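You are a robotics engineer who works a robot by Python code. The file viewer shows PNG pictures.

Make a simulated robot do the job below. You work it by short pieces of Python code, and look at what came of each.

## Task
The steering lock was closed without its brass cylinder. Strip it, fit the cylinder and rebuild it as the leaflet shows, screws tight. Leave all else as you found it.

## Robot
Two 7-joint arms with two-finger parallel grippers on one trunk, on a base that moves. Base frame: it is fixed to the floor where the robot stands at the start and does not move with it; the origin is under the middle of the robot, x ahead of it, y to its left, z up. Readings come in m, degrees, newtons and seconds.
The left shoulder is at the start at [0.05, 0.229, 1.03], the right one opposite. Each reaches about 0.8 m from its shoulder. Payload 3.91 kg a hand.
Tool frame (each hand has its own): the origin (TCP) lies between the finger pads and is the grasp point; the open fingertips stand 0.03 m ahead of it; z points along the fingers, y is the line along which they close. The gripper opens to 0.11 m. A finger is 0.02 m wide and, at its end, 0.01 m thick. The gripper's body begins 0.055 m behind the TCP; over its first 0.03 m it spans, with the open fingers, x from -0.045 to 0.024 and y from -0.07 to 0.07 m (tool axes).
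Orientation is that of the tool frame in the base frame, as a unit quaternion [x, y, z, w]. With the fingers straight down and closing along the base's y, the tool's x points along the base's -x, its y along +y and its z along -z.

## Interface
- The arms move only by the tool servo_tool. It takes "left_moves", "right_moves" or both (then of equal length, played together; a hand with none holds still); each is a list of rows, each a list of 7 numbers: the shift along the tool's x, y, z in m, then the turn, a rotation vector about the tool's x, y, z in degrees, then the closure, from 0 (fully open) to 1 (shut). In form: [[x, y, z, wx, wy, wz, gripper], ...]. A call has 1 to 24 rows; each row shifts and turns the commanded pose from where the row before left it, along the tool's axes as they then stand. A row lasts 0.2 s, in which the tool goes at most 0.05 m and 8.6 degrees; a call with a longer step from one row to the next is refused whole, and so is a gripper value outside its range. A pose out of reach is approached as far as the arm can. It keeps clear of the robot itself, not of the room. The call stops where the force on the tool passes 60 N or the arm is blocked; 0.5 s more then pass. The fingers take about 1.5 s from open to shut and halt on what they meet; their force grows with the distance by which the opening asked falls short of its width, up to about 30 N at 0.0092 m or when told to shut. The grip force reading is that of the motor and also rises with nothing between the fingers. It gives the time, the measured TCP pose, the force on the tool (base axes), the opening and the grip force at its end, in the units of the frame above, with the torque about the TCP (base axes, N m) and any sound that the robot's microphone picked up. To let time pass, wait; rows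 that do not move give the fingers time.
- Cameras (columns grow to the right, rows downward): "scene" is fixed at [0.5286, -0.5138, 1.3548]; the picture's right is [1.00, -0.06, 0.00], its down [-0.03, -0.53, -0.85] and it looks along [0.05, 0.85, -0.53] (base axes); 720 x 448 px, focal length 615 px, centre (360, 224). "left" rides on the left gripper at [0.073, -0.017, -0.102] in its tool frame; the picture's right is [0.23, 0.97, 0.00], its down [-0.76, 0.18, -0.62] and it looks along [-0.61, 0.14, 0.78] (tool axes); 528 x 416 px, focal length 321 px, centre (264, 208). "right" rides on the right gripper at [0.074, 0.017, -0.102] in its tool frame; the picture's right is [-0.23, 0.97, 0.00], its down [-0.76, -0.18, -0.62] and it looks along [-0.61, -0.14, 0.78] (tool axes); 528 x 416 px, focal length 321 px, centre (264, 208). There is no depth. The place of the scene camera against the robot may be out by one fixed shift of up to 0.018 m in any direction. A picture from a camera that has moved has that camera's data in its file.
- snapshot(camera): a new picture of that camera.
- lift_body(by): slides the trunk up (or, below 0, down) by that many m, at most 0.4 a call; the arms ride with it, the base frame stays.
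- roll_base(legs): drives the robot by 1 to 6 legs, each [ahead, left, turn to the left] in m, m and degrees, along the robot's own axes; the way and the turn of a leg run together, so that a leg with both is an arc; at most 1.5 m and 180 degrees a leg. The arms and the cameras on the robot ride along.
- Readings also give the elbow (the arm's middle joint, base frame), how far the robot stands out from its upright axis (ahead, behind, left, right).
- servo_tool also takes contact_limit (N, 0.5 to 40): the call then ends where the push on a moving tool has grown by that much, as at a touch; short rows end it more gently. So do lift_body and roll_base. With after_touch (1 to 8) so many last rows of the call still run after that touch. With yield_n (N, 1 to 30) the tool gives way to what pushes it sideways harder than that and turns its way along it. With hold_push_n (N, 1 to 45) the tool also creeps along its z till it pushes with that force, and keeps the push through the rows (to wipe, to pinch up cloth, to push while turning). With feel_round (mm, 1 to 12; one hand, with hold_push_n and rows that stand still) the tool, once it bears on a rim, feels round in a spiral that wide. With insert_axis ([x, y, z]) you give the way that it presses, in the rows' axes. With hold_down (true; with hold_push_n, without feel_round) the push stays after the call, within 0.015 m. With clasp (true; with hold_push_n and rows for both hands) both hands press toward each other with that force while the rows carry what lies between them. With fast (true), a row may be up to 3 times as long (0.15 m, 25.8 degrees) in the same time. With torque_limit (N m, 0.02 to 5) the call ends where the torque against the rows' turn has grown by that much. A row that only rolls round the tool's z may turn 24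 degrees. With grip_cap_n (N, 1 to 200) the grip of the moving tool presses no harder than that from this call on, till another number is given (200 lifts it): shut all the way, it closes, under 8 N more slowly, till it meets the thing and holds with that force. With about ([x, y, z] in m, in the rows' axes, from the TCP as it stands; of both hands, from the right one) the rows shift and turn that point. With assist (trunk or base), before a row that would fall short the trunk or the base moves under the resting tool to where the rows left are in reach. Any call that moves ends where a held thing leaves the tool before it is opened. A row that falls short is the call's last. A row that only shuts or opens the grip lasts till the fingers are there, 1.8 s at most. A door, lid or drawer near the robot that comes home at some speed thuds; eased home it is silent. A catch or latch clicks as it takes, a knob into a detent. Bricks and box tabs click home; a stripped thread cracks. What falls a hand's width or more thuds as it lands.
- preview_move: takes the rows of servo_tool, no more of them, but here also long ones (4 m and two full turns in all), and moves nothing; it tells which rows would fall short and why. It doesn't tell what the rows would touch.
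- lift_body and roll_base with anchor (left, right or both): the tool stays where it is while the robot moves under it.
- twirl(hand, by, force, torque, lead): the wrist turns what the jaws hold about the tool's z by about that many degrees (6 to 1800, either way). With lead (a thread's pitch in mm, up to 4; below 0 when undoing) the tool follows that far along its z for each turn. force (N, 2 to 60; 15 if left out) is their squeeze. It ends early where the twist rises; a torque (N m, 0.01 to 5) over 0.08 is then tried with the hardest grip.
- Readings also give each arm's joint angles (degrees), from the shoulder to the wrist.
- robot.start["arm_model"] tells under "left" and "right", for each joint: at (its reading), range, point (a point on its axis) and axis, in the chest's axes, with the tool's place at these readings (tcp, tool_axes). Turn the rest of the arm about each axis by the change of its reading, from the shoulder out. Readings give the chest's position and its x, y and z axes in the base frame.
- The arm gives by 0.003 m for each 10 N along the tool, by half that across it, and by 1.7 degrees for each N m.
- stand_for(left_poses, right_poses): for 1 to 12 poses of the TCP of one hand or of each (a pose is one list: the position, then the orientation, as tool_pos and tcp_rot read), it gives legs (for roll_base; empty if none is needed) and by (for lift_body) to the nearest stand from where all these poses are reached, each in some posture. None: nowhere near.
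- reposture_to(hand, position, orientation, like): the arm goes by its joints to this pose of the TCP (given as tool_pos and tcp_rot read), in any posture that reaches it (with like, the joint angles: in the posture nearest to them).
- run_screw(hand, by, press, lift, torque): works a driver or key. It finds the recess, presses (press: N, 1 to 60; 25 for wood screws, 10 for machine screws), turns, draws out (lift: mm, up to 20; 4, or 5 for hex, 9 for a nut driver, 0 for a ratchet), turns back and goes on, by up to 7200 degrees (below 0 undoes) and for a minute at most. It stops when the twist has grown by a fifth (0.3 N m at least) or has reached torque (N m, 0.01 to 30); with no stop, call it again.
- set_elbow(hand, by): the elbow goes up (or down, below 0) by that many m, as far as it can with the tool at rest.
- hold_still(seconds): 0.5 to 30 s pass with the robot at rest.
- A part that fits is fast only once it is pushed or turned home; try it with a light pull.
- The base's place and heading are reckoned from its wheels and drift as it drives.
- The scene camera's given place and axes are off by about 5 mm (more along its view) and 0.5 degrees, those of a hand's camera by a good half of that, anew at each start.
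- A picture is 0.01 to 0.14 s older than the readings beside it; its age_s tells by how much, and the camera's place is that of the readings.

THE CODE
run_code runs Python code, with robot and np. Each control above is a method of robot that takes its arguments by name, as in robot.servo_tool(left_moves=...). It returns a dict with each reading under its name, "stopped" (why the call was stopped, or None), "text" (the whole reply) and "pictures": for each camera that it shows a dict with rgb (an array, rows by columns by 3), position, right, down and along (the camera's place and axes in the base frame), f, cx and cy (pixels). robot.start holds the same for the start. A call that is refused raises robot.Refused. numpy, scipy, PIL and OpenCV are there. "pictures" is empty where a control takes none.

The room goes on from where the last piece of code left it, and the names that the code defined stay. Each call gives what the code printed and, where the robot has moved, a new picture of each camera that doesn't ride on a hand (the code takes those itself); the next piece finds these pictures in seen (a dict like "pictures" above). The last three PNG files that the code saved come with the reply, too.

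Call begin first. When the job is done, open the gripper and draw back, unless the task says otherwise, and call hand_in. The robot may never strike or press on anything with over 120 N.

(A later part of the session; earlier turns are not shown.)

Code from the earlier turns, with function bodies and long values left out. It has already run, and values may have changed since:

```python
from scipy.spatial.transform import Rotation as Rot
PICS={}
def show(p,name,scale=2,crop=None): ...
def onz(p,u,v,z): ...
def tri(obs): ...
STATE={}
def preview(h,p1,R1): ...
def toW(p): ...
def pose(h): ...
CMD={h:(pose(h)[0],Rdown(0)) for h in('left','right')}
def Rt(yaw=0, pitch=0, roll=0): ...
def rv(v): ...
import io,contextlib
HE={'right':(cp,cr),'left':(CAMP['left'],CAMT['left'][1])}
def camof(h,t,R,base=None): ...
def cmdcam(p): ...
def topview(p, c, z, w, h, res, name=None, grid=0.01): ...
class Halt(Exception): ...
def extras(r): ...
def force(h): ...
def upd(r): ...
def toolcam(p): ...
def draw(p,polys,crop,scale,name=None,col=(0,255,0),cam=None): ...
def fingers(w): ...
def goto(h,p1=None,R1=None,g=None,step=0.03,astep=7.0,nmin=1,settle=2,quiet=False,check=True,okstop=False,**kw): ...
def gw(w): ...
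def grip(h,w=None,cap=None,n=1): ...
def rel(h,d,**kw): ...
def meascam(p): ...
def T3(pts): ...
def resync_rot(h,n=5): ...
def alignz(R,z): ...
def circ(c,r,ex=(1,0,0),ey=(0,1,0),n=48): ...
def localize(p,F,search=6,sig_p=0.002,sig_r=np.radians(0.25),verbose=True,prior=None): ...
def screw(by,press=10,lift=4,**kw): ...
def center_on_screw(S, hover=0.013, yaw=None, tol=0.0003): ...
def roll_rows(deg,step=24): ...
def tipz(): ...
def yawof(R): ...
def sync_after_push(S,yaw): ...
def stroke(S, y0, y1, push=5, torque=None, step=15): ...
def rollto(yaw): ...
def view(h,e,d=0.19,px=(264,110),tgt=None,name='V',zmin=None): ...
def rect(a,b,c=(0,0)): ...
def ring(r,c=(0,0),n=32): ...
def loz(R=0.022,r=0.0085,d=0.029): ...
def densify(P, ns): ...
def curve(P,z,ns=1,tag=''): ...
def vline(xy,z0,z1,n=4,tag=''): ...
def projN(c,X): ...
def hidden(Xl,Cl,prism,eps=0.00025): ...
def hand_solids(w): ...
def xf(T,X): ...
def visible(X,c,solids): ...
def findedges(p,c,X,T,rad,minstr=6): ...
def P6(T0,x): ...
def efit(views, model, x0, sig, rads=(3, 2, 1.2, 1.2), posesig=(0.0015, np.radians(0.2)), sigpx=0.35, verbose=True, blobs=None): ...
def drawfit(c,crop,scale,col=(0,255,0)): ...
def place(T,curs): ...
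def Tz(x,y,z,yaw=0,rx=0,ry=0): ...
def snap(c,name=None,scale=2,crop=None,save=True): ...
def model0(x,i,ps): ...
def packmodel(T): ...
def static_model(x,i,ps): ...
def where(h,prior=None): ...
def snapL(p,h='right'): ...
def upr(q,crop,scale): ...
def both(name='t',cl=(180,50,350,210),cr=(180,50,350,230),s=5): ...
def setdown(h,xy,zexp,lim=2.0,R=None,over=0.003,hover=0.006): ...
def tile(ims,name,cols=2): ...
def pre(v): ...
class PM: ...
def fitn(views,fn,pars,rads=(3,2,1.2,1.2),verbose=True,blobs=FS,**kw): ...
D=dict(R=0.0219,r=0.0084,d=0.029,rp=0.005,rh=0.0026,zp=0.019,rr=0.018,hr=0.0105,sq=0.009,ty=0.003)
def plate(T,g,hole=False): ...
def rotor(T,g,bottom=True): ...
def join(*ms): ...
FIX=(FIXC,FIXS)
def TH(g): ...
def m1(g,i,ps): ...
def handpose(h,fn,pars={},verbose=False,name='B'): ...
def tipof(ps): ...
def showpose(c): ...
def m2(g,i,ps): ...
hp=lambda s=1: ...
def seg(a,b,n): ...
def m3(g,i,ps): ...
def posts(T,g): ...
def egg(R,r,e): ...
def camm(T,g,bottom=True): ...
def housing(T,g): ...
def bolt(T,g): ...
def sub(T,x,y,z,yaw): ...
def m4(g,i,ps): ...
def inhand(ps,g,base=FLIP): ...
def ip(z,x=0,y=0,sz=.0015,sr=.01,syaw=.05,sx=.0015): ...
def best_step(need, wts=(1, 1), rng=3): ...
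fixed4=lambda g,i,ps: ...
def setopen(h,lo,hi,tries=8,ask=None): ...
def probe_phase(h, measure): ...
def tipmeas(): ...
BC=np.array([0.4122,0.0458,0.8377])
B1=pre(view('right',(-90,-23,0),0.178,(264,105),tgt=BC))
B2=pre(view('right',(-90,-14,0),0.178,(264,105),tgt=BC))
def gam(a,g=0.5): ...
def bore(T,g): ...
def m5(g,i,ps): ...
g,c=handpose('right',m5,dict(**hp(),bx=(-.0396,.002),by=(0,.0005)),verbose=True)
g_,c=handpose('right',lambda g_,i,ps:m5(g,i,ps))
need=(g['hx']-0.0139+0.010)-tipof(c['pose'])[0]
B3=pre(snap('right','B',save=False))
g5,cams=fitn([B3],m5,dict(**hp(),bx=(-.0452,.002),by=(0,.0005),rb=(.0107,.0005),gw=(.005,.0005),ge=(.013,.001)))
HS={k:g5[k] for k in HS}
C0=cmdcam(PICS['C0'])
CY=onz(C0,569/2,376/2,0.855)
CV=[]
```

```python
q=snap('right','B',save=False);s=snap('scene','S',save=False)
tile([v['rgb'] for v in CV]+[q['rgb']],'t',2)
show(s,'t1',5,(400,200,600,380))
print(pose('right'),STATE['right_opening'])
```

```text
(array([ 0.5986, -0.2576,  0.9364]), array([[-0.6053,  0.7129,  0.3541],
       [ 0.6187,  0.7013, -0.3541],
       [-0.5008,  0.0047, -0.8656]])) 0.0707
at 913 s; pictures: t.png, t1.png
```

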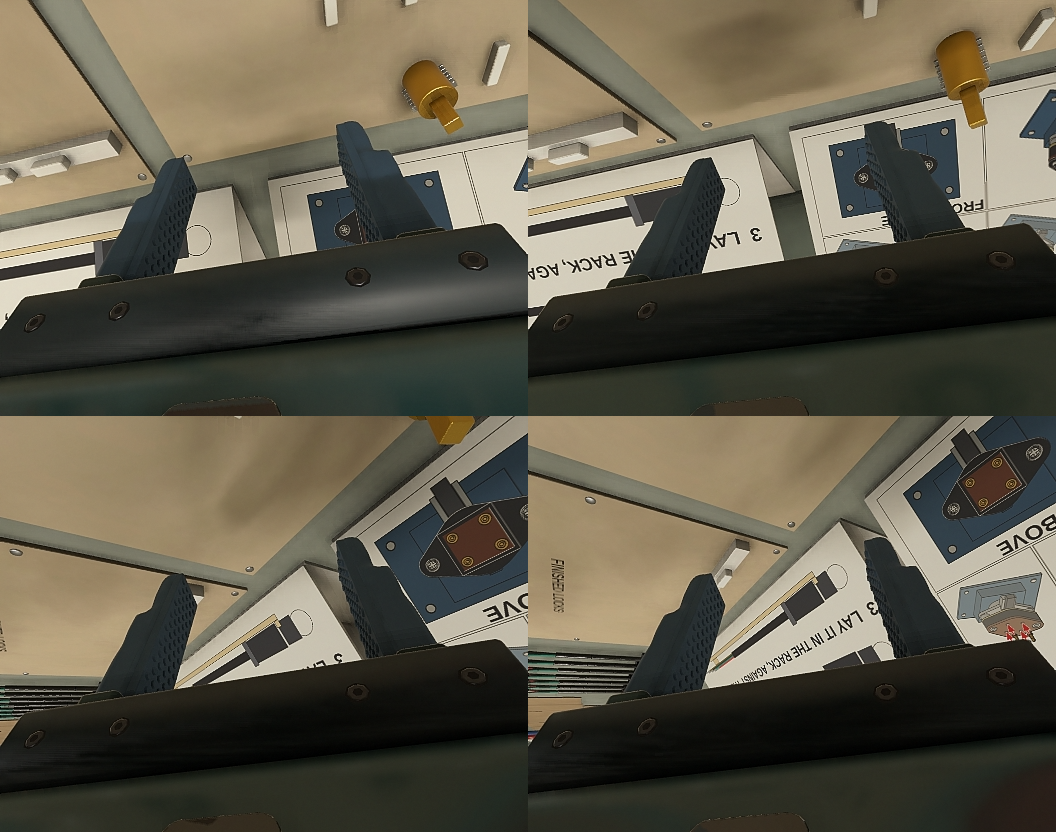

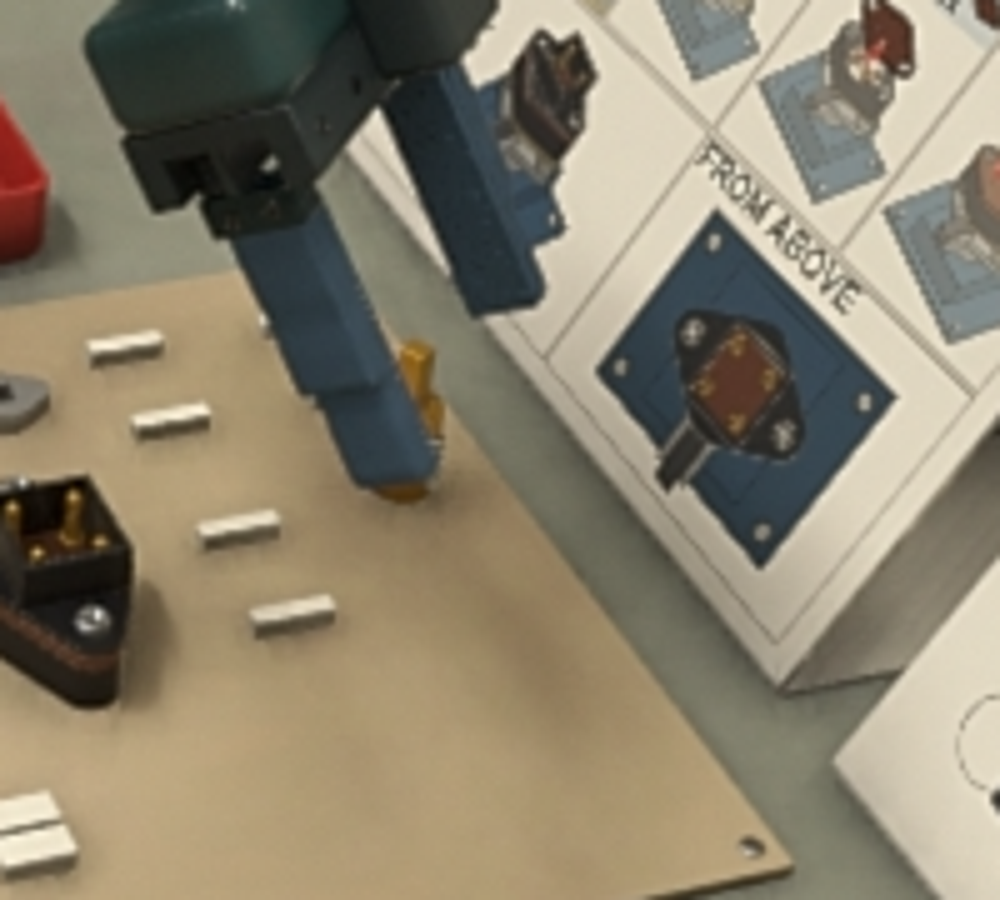

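```python
X_,e_=tri([(meascam(CV[0]),454,126),(meascam(CV[1]),978-528,121)]);print(X_,e_)
print(onz(meascam(CV[0]),454,126,0.853),onz(meascam(CV[1]),450,121,0.853))
goto('right',[0.58,-0.20,0.95],Rt(0,15),quiet=True)
q=snap('right','B');snap('scene','S',save=False);show(PICS['S'],'t1',3,(250,170,600,420))
```

```text
[ 0.6491 -0.1808  0.8513] [[0.5, -0.2], [-0.6, 0.1]]
[ 0.6475 -0.1821  0.853 ] [ 0.6446 -0.1826  0.853 ]
right at [ 0.5766 -0.2036  0.9504] err [-3.4 -3.6  0.4] deg [-0.07 -0.36 -0.51] F [-0.2  0.1  0.1] open 0.0707 gf 0.1 J [85.3, 38.3, -88.9, 84.4, -104.7, 77.6, -132.1]
at 915 s; pictures: scene, B.png, t1.png
```

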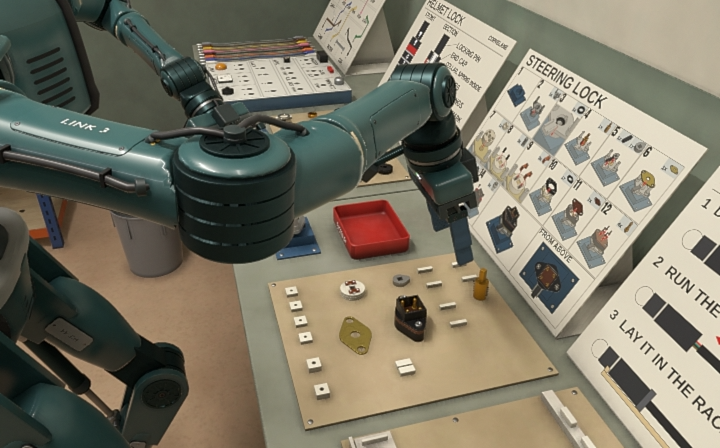

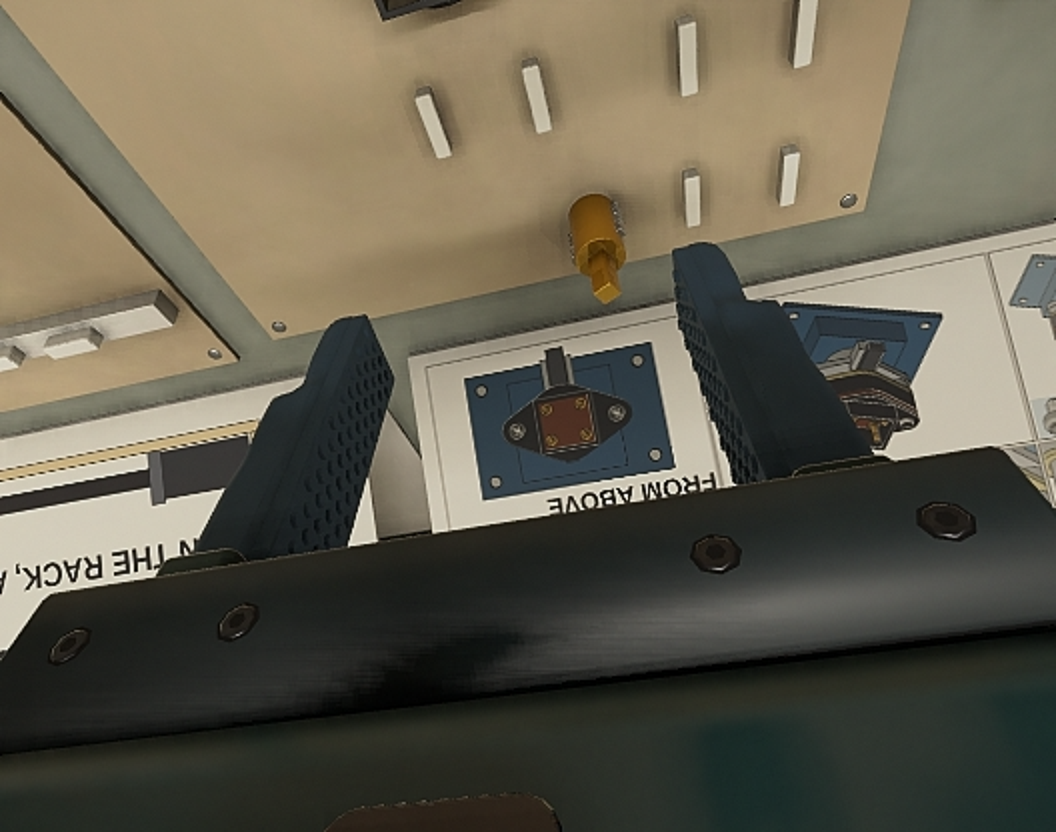

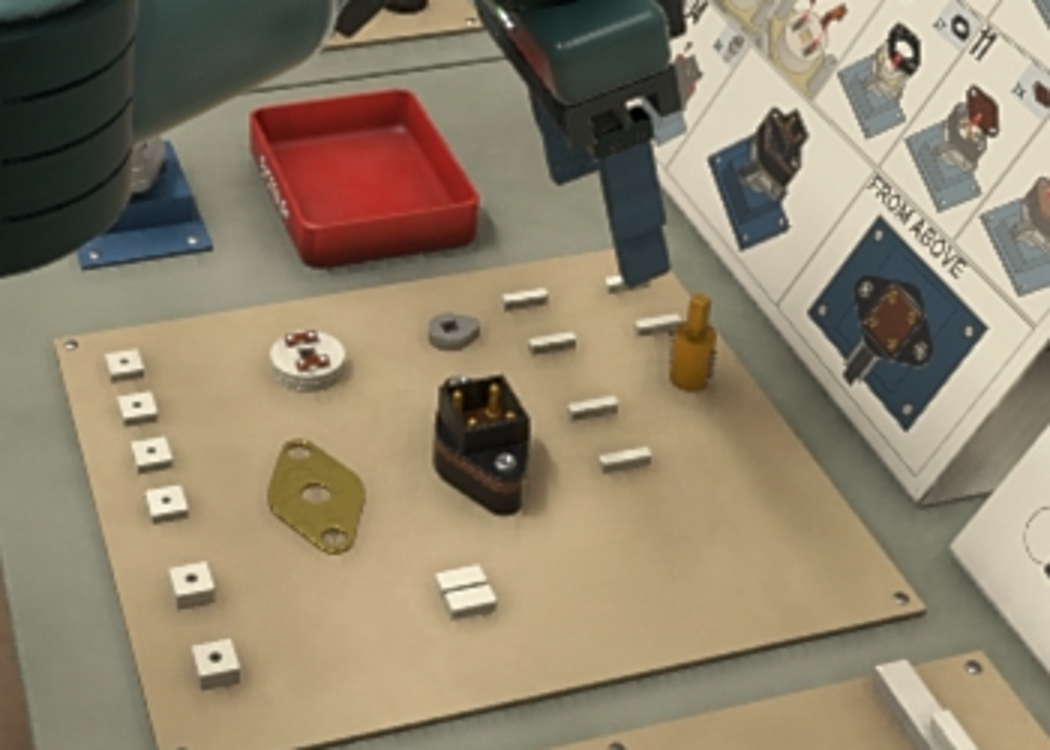

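```python
CY=np.array([0.651,-0.179,0.83]);CV=[]
for e,dd in(((0,14,0),0.19),((0,40,0),0.185),((-45,32,0),0.185)):
    if CV: goto('right',CMD['right'][0]+[-0.01,0,0.02],quiet=True)
    with contextlib.redirect_stdout(io.StringIO()): CV.append(view('right',e,dd,(264,120),tgt=CY,zmin=0.89))
    print(e,CMD['right'][0],STATE['right_joint angles'])
tile([draw(v,[],(224,65,304,175),7.5) for v in CV],'t',3)
```

```text
(0, 14, 0) [ 0.6339 -0.1776  0.8996] [80.9, 25.8, -89.6, 62.8, -104.7, 71.8, -140.4]
right at [ 0.6191 -0.1811  0.9195] err [-4.8 -3.5 -0.1] deg [ 0.03 -0.33 -0.51] F [-0.4 -0.2  0.3] open 0.0707 gf 0.0 J [82.7, 28.0, -89.3, 67.5, -104.4, 74.1, -138.2] 
(0, 40, 0) [ 0.6095 -0.1781  0.89  ] [76.5, 38.4, -94.6, 91.0, -139.2, 58.0, -110.0]
right at [ 0.5969 -0.1821  0.9098] err [-2.6 -4.  -0.2] deg [ 0.02  0.03 -0.83] F [-0.5 -0.3  0. ] open 0.0707 gf 0.0 J [78.2, 40.1, -93.9, 94.9, -138.0, 60.7, -109.8] 
(-45, 32, 0) [ 0.6278 -0.1545  0.89  ] [76.5, 16.5, -89.1, 65.1, -132.8, 85.6, -81.8]
at 922 s; pictures: scene, t.png
```

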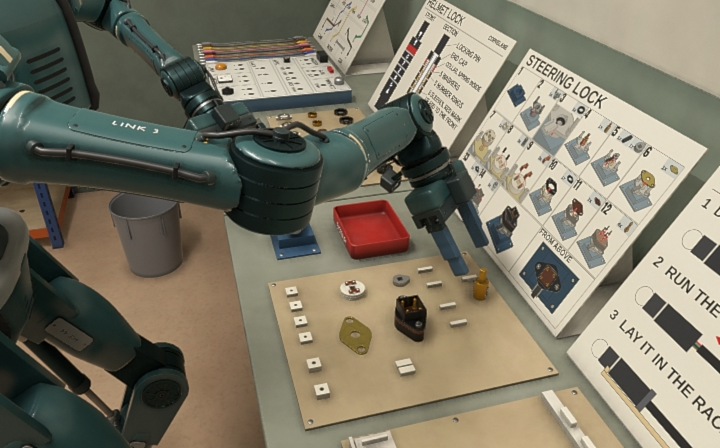

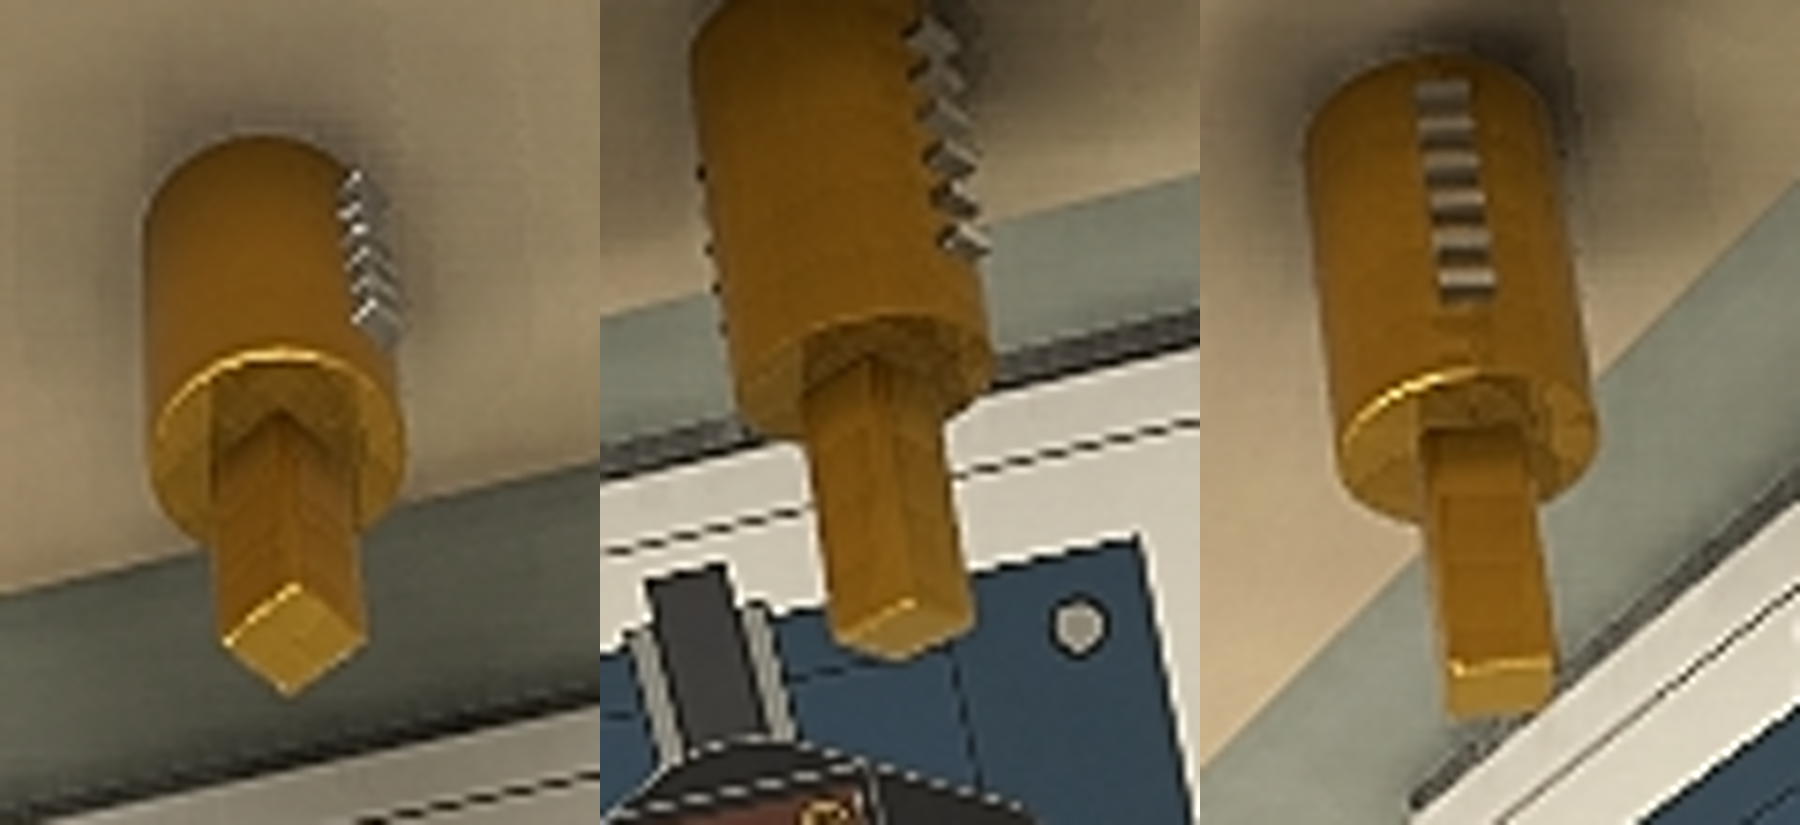

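```python
D.update(yr=0.010,yh=0.028,ys=0.008,yt=0.0485,yw=0.004,ye=0.0115)
def sil(T,C,r,z0,z1,n=12,c=(0,0)):
    Cl=T[1].T@(C-T[0]);dx,dy=Cl[0]-c[0],Cl[1]-c[1];d=np.hypot(dx,dy);a=np.arctan2(dy,dx);b=np.arccos(min(r/d,1))
    return [vline((c[0]+r*np.cos(a+s*b),c[1]+r*np.sin(a+s*b)),z0,z1,n) for s in(-1,1)]
def campos(h,ps): return ps[0]+ps[1]@HE[h][0]
def cyl(T,g,C,body=True):
    g={**D,**g};Sq=rect(g['ys'],g['ys']);c=[curve(Sq,g['yt'],6)]+[vline(p,g['yh']+0.002,g['yt']-0.001,10) for p in Sq]+[curve(ring(g['yr'],n=36),g['yh'])]
    if body: c+=[curve(ring(g['yr'],n=36),0)]+sil(T,C,g['yr'],0.001,g['yh']-0.001,14)
    s=[(ring(g['yr'],n=24),0,g['yh']),(Sq,g['yh'],g['yt']),(rect(2*g['ye']+0.001,g['yw']+0.001),0.002,g['yh']-0.004)]
    return place(T,c),[(T,s)]
for v in CV: v['pose']=v['meas']
def m6(g,i,ps): return cyl(Tz(g['x'],g['y'],g['z'],g['yaw']),g,campos('right',ps))
X_,e_=tri([(camof('right',*v['pose']),224+(u-600*i)/7.5,65+w/7.5) for i,(v,(u,w)) in enumerate(zip(CV,[(294,640),(902,628),(1499,690)]))]);print(X_,e_)
g6,cams=fitn(CV,m6,dict(x=(X_[0],.001),y=(X_[1],.001),z=(X_[2]-0.0485,.001),yaw=(np.radians(-56),.2),yr=(.01,.0005),yh=(.028,.002),ys=(.008,.0005),yt=(.0485,.002)),rads=(4,3,2,1.2,1.2),blobs=None,posesig=(0.0008,np.radians(0.15)))
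tile([drawfit(c,(224,55,304,175),7.5) for c in cams],'t',3)
```

```text
[ 0.6459 -0.1813  0.8534] [[-0.3, -0.4], [-0.2, 1.6], [0.0, -1.4]]
 view 0 right n 111 dpose [-0.34  0.07  0.1 ] [ 0.02  0.07 -0.02]
 view 1 right n 115 dpose [ 0.07 -0.35  0.33] [-0.01  0.01  0.03]
 view 2 right n 128 dpose [ 0.12  0.31 -0.65] [ 0.    0.16 -0.  ]
 med |r| px 0.15
x 646.12(0.62); y -181.34(0.47); z 805.26(0.67); yaw -60.14(0.53)deg; yr 9.84(0.05); yh 27.96(0.15); ys 7.55(0.05); yt 47.88(0.23)
at 922 s; pictures: t.png
```

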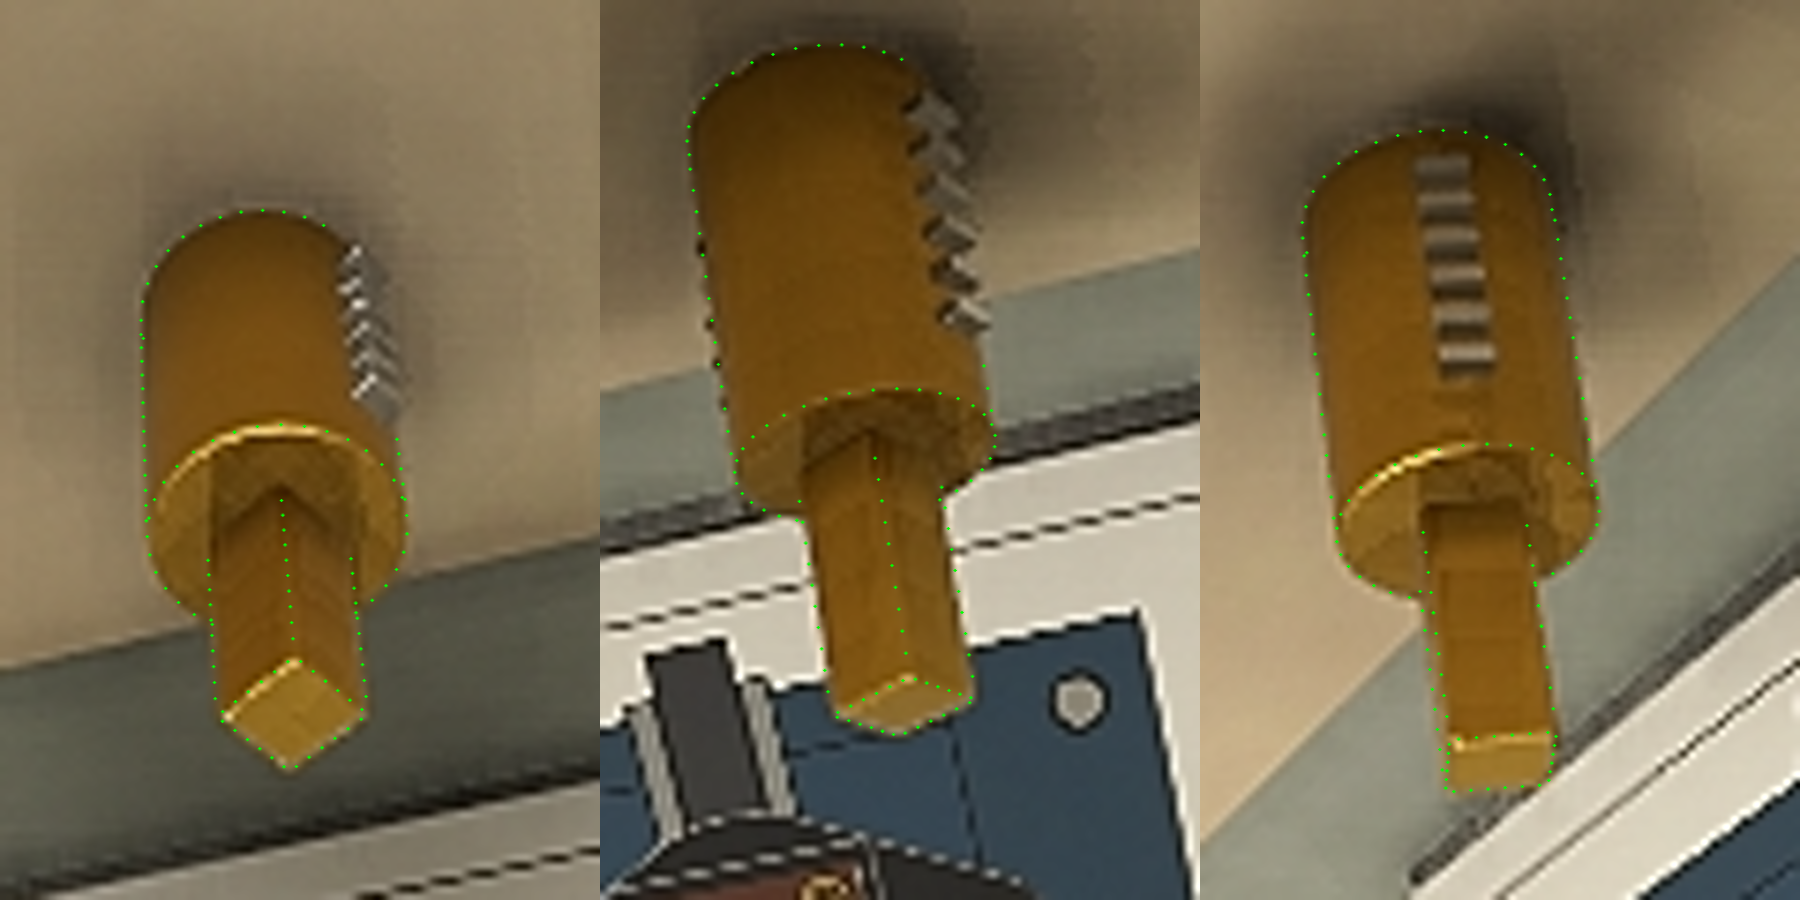

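```python
for k in('yr','yh','ys','yt'): D[k]=g6[k]
goto('right',[0.58,-0.18,0.93],Rt(-60,0),g=gw(0.03),quiet=True)
print(toW(STATE['left_elbow']),toW(STATE['right_elbow']),STATE['left_joint angles'],STATE['trunk travel left (down, up)'])
preview('right',[0.650,-0.178,0.8655],Rt(-60))
preview('right',[0.650,-0.178,0.90],Rt(-60))
```

```text
right at [ 0.5763 -0.1828  0.9308] err [-3.7 -2.8  0.8] deg [ 0.21 -0.3  -0.1 ] F [-0.3 -0.2  0.1] open 0.041 gf 0.0 J [75.6, 26.9, -72.7, 67.3, -106.1, 94.3, -82.1] 
[0.1325 0.5197 1.0937] [ 0.3284 -0.3508  1.1014] [47.6, 72.6, -80.9, 135.2, 43.4, -23.4, 17.7] [-0.39, 0.113]
right hand would fall short: row 2 (row 2: the arm is stretched; short by 0.005 m and 0.0 degrees; the last pose is in reach with the trunk moved by -0.05 m; with assist the robot looks for a place from which the rows are in reach)
every row is in reach
at 925 s; pictures: scene
```

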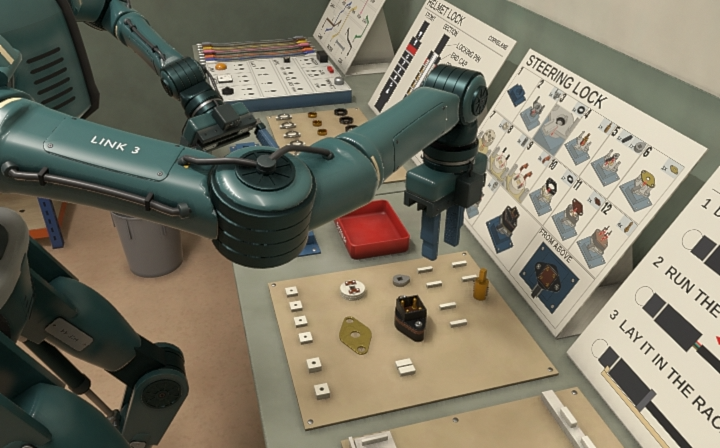

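```python
pl0=pose('left')[0];pr0=pose('right')[0]
r=upd(robot.lift_body(by=-0.07,anchor='both'));print(extras(r),r['stopped'],pose('left')[0]-pl0,pose('right')[0]-pr0,r['left_joint angles'],r['chest position'])
def resync(h,keepR=True):
    p,R=pose(h);a=np.degrees(Rot.from_matrix(R@CMD[h][1].T).magnitude());print(h,'resync',((p-CMD[h][0])*1e3).round(1),round(a,2))
    CMD[h]=(p,CMD[h][1] if keepR and a<0.35 else R)
resync('left');resync('right')
RY=Rt(-60)
goto('right',[0.646,-0.1813,0.898],RY,settle=5)
v=snap('right','B',save=False)
gy,cs=fitn([v],m6,dict(x=(0.6461,.002),y=(-0.1813,.002),z=(0.8035,.0005),yaw=(np.radians(-60),.05)),rads=(5,3,2,1.2,1.2),blobs=None,posesig=(1e-6,1e-6))
tile([drawfit(cs[0],(200,70,330,200),7)],'t',1)
```

```text
[] None [0.0002 0.0003 0.0004] [ 0.0001 -0.0002  0.0002] [57.8, 76.3, -77.5, 141.5, 58.6, -30.3, 14.3] [0.0745, 0.219, 1.1007]
left resync [-1.6 -0.1  1.1] 0.67
right resync [-3.7 -3.   1. ] 0.39
right at [ 0.6459 -0.1815  0.8973] err [-0.1 -0.2 -0.7] deg [0.32 0.05 0.  ] F [ 0.3 -0.  -0.1] open 0.0304 gf 0.1 J [84.5, 10.0, -73.6, 30.7, -106.0, 93.1, -100.6] 
 view 0 right n 128 dpose [-0.  0. -0.] [-0.  0.  0.]
 med |r| px 0.3
x 646.23(0.05); y -182.15(0.15); z 804.81(0.31); yaw -62.82(0.64)deg
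at 928 s; pictures: scene, t.png
```

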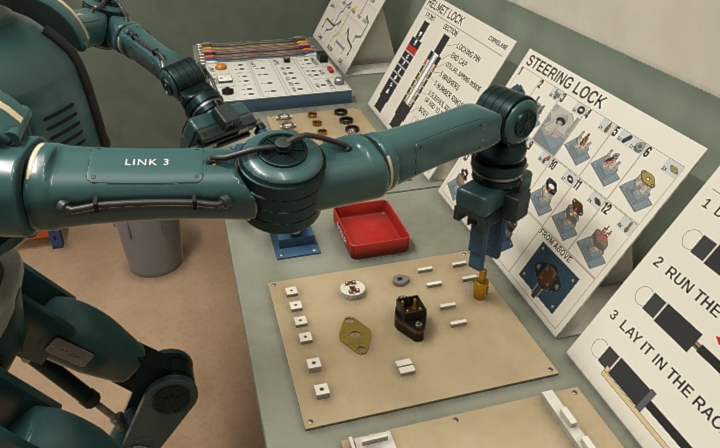

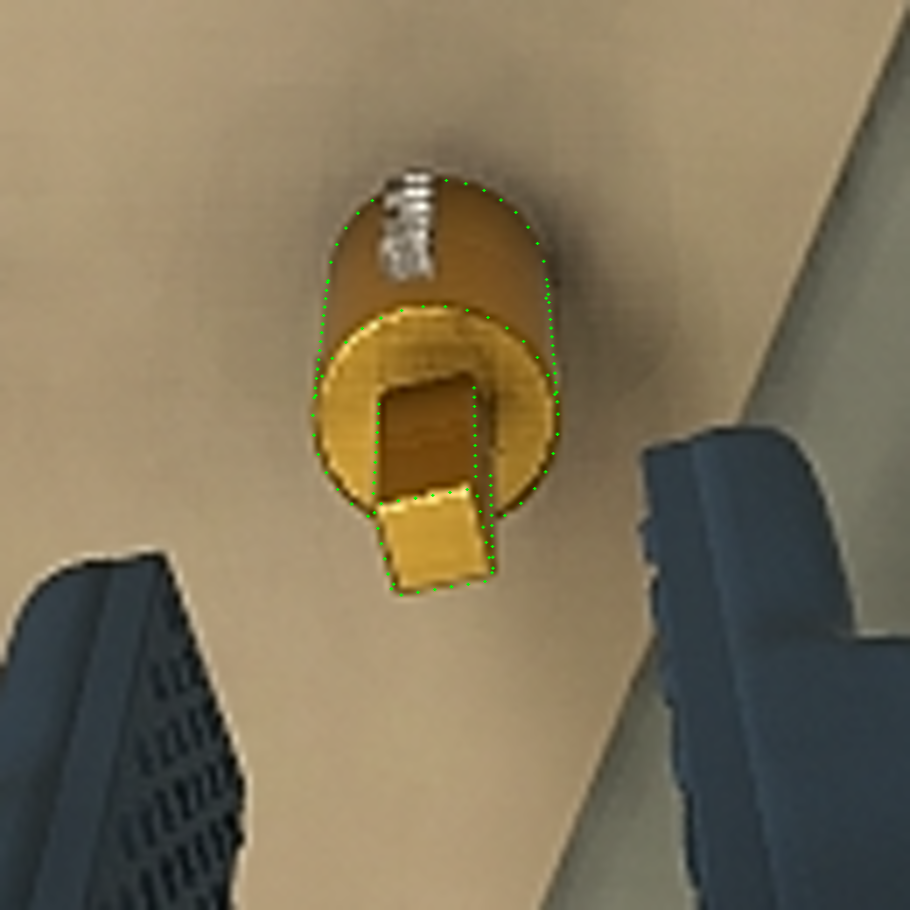

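```python
RY=Rt(-61)
goto('right',[0.6462,-0.1821,0.8675],RY,g=gw(0.02),step=0.004,contact_limit=3,settle=5)
v=snap('right','B',save=False)
gy,cs=fitn([v],m6,dict(x=(0.6462,.002),y=(-0.1821,.002),z=(0.8045,.0008),yaw=(np.radians(-61),.05)),rads=(4,2,1.2,1.2),blobs=None,posesig=(1e-6,1e-6))
off=RY.T@(np.array([gy['x'],gy['y'],0])-CMD['right'][0]);print('offset in tool',off*1e3)
if abs(off[1])>0.0007:
    rel('right',RY[:,1]*off[1],quiet=True,settle=3)
grip('right',0.012)
grip('right',None,cap=20,n=4)
v2=snap('right','B',save=False)
rel('right',[0,0,0.01],step=0.002,quiet=True)
goto('right',[0.62,-0.17,0.92],step=0.01,settle=3)
v3=snap('right','B',save=False)
tile([drawfit(cs[0],(210,80,320,220),5.5),draw(v2,[],(210,80,320,220),5.5),draw(v3,[],(210,80,320,220),5.5)],'t',3)
```

```text
right at [ 0.6469 -0.1804  0.8658] err [ 0.7  1.7 -1.7] deg [0.07 0.09 0.03] F [-0.1  0.2 -0.1] open 0.0214 gf 0.1 J [82.0, 9.4, -74.2, 29.4, -106.3, 90.1, -100.2] 
 view 0 right n 107 dpose [-0. -0. -0.] [ 0. -0.  0.]
 med |r| px 0.17
x 646.84(0.04); y -181.98(0.14); z 805.63(0.26); yaw -62.82(0.52)deg
offset in tool [ -0.2104   0.6186 867.5   ]
right grip: open 0.0114 gf 0.1 F [-0.1  0.2  0. ] M [-0.06, 0.02, -0.01] pos [ 0.6469 -0.1804  0.8658] 
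right grip: open 0.0072 gf 22.9 F [-0.   0.1  0.2] M [0.01, 0.03, 0.03] pos [ 0.6469 -0.1804  0.8657] 
right at [ 0.6203 -0.1705  0.9184] err [ 0.3 -0.5 -1.6] deg [0.07 0.09 0.03] F [-0.3  0.  -0.6] open 0.0072 gf 23.0 J [84.2, 16.7, -73.1, 47.8, -104.4, 97.4, -89.7]
at 938 s; pictures: scene, t.png
```

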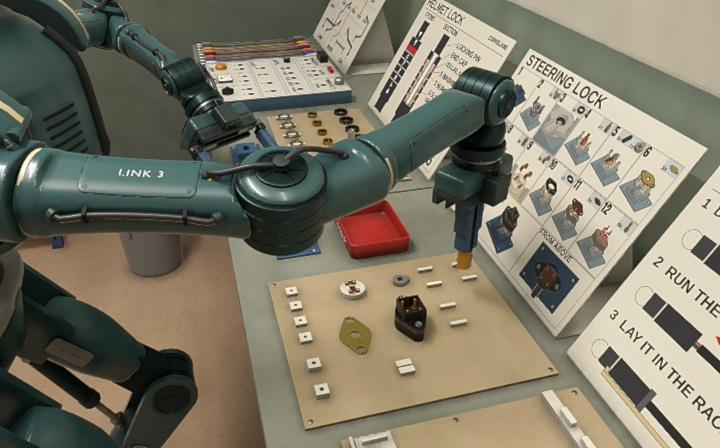

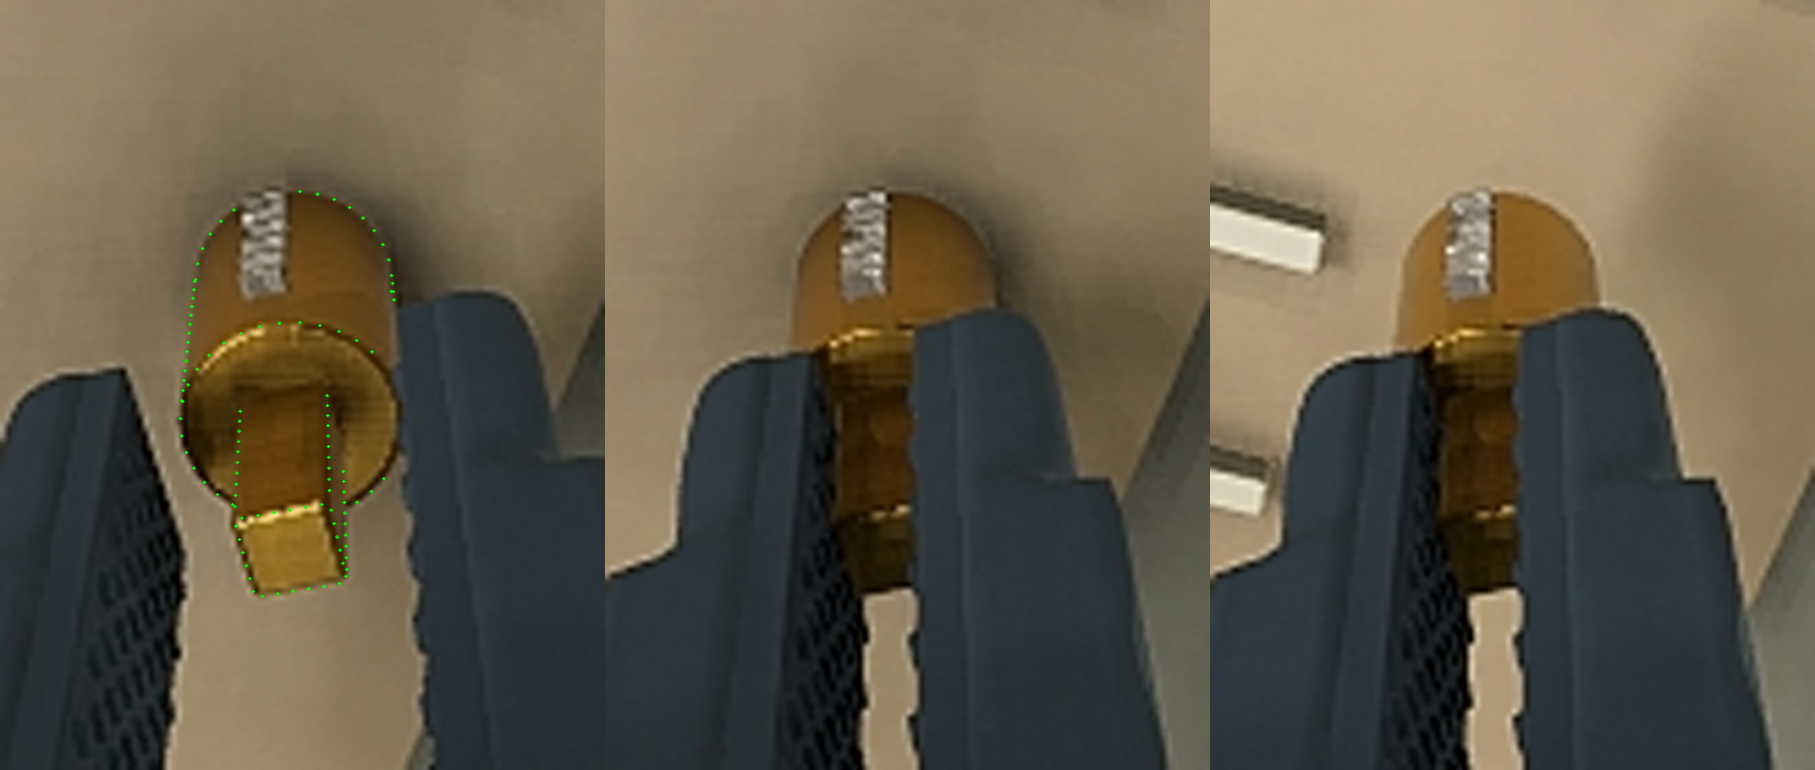

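```python
goto('right',[0.56,-0.12,0.95],Rt(-30),step=0.015,quiet=True)
r=upd(robot.lift_body(by=0.07,anchor='both'));print(extras(r),r['stopped'],r['chest position'])
resync('left');resync('right')
RI=Rt(0.6)
goto('right',[0.4122,0.0458,0.95],RI,step=0.015,settle=3)
goto('right',[0.4122,0.0458,0.906],RI,step=0.005,contact_limit=2,settle=4)
def fixhouse(g,i,ps): return join(FIX,housing(TH(HS),{}))
def locL(v):
    # left view: coarse to fine against fixture and housing
    v['pose']=LPOSE.get('p',v['meas'])
    _,cs=fitn([v],lambda g,i,ps:join(FIX,housing_side(TH(HS),{},campos('left',ps))),{},rads=(5,3,2),blobs=None,verbose=False,posesig=(0.002,np.radians(0.4)))
    v['pose']=cs[0]['pose'];LPOSE['p']=v['pose'];return v
LPOSE={}
def housing_side(T,g,C):
    gg={**D,**g};c,s=housing(T,g);e=[]
    for sg_ in(-1,1):
        e+=sil(T,C,gg['rp'],0.001,gg['zp']-0.001,10,(0,sg_*gg['d']))
    return c+place(T,e),s
vl=locL(snap('left','A',save=False));vr=pre(snap('right','B',save=False))
def Tpart(g,p='y'): return Tz(g[p+'x'],g[p+'y'],g[p+'z'],g[p+'yaw'],g[p+'rx'],g[p+'ry'])
def stereo(partfn,T0,extra=None,sp=0.0012,sr=0.01,syaw=0.005,rads=(3,2,1.2,1.2),verbose=True,views=None,hs=0.5):
    vl,vr=views or (locL(snap('left','A',save=False)),pre(snap('right','B',save=False)))
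    Tw=(vr['pose'][0]+vr['pose'][1]@T0[0],vr['pose'][1]@T0[1]);yaw0=np.arctan2(Tw[1][1,0],Tw[1][0,0]);z=Tw[1][:,2]
    hand=(vr['pose'],hand_solids(vr['w']))
    def m(g,i,ps):
        C=campos(('right','left')[i],ps);T=TH(g)
        ms=[FIX,housing_side(T,{},C),partfn(Tpart(g,'q'),C)]+([extra(T,C)] if extra else [])
        c,s=join(*ms);return c,s+([hand] if i==1 else [])
    pars=dict(**hp(hs),qx=(Tw[0][0],sp),qy=(Tw[0][1],sp),qz=(Tw[0][2],sp),qyaw=(yaw0,syaw),qrx=(-z[1],sr),qry=(z[0],sr))
    g,cs=fitn([vr,vl],m,pars,rads=rads,verbose=verbose)
    T=TH(g);Q=Tpart(g,'q');relp=T[1].T@(Q[0]-T[0]);relr=np.degrees(Rot.from_matrix(T[1].T@Q[1]).as_rotvec())
    ps=cs[0]['pose'];Tin=(ps[1].T@(Q[0]-ps[0]),ps[1].T@Q[1])
    print('part vs housing mm',(relp*1e3).round(2),'deg',relr.round(2),'| in hand',(Tin[0]*1e3).round(2),np.degrees(Rot.from_matrix(T0[1].T@Tin[1]).as_rotvec()).round(2));showpose(cs[0])
    return g,cs,Tin,relp,relr
BOLTX=g5['bx']
ex_cyl=lambda T,C:join(bolt(T,dict(bx=BOLTX,by=0)),bore(T,{}))
TIN=(np.array([-0.0002,0,0.0622]),np.diag([-1.,1,-1]))
g,cs,Tin,relp,relr=stereo(lambda T,C:cyl(T,{},C),TIN,ex_cyl,views=(vl,vr))
def show2(cs,name='t',cl=(190,55,340,200),cr=(180,30,340,190),s=6):
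    tile([np.ascontiguousarray(drawfit(cs[1],cl,s)[::-1,::-1]),drawfit(cs[0],cr,s)],name)
show2(cs)
```

```text
[] None [0.0757, 0.2187, 1.1704]
left resync [ 1.2 -0.1 -0.9] 0.3
right resync [ 1.3  0.2 -0.9] 0.12
right at [0.4129 0.0465 0.9512] err [0.7 0.7 1.2] deg [-0.08  0.35 -0.17] F [-0.4  0.4 -0.6] open 0.0072 gf 22.8 J [76.2, 6.6, -79.6, 90.7, -103.5, 98.9, -98.7] 
right at [0.4105 0.0465 0.9068] err [-1.7  0.7  0.8] deg [-0.08  0.35 -0.17] F [ 0.2  0.  -1. ] open 0.0072 gf 23.1 J [72.6, 7.0, -83.1, 89.6, -107.0, 94.5, -99.6] 
 view 0 right n 323 dpose [ 0.16  0.2  -0.36] [-0.14  0.04 -0.05]
 view 1 left n 333 dpose [-0.54  0.09 -0.11] [ 0.02 -0.17  0.12]
 med |r| px 0.2
hx 412.00(0.08); hy 45.78(0.07); hz 849.04(0.08); hyaw 0.63(0.05)deg; hrx -0.02(0.07)deg; hry 0.08(0.08)deg; qx 412.12(0.11); qy 44.56(0.09); qz 844.96(0.11); qyaw 0.50(0.29)deg; qrx -1.08(0.28)deg; qry 0.41(0.15)deg
part vs housing mm [ 0.12 -1.22 -4.08] deg [-1.05  0.34 -0.13] | in hand [-0.29  0.05 62.57] [-0.76  0.28  0.06]
tip true [411.91  44.68 877.54] tcp true-cmd [-0.22 -0.95  1.53] yaw 0.45 tilt rx -0.31 ry 0.13
scaled by 0.9895833333333334
at 948 s; pictures: scene, t.png
```

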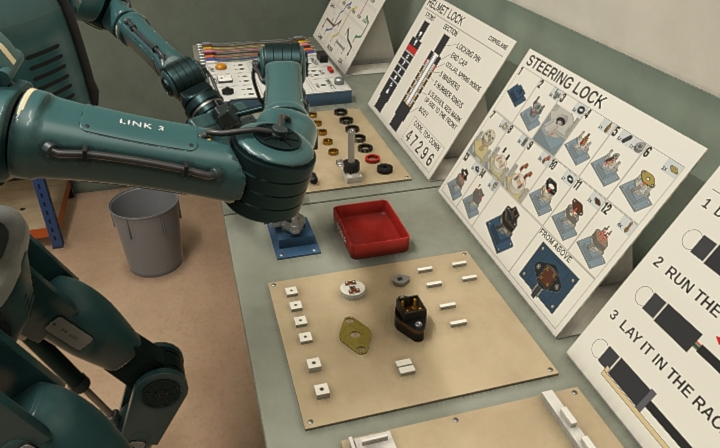

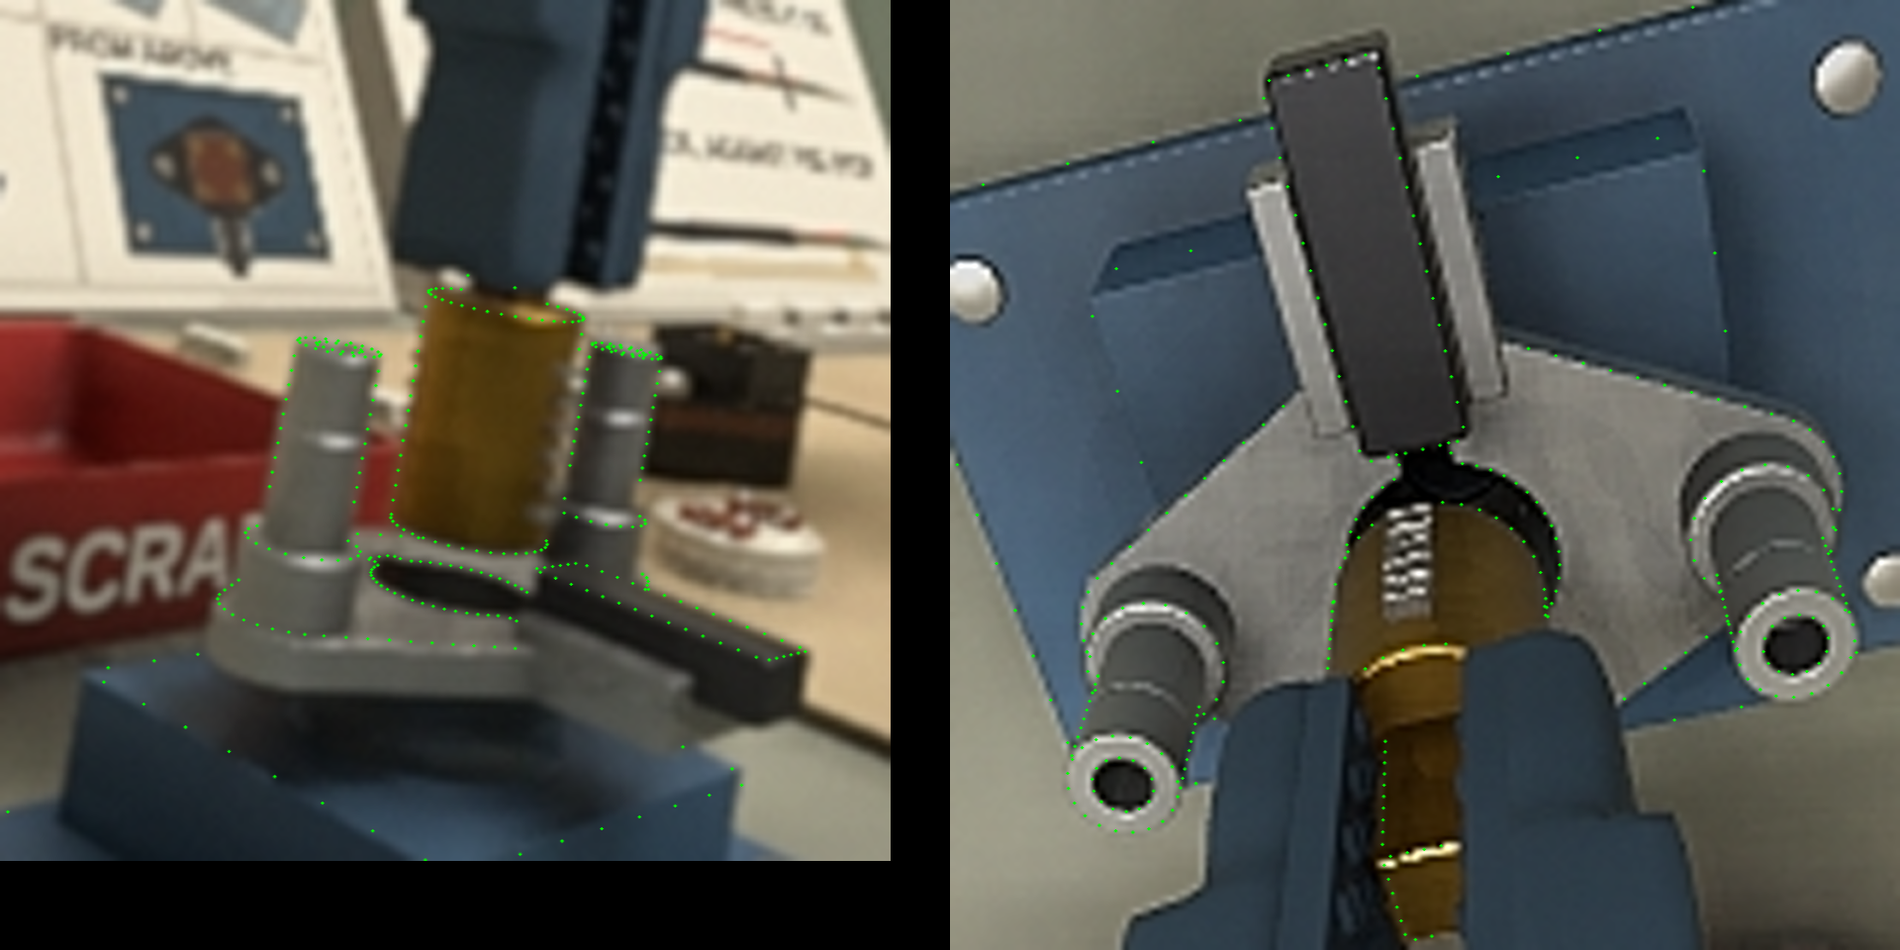

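```python
import inspect
R0=CMD['right'][1]
goto('right',CMD['right'][0]+best_step(np.array([-0.0001,0.0008,0])),rv([np.radians(0.5),0,0])@R0,settle=3)
g,cs,Tin,relp,relr=stereo(lambda T,C:cyl(T,{},C),TIN,ex_cyl)
show2(cs)
```

```text
right at [0.4111 0.0467 0.9069] err [-1.3 -0.1  0.9] deg [-0.12  0.31 -0.17] F [ 0.3 -0.1 -0.6] open 0.0072 gf 23.5 J [72.5, 7.2, -83.0, 89.8, -107.2, 94.1, -99.6] 
 view 0 right n 338 dpose [-0.    0.19 -0.28] [-0.13 -0.05 -0.04]
 view 1 left n 332 dpose [-0.2   0.11 -0.03] [ 0.04 -0.04 -0.01]
 med |r| px 0.21
hx 412.01(0.08); hy 45.78(0.07); hz 849.00(0.08); hyaw 0.65(0.05)deg; hrx -0.05(0.07)deg; hry 0.08(0.08)deg; qx 412.51(0.10); qy 45.84(0.08); qz 844.77(0.10); qyaw 0.56(0.28)deg; qrx -0.01(0.11)deg; qry 0.25(0.15)deg
part vs housing mm [ 0.51  0.06 -4.22] deg [ 0.04  0.17 -0.1 ] | in hand [-0.33  0.1  62.58] [-0.18  0.24  0.09]
tip true [412.19  45.64 877.35] tcp true-cmd [-0.21 -1.23  1.35] yaw 0.46 tilt rx 0.18 ry 0.01
scaled by 0.9895833333333334
at 949 s; pictures: scene, t.png
```

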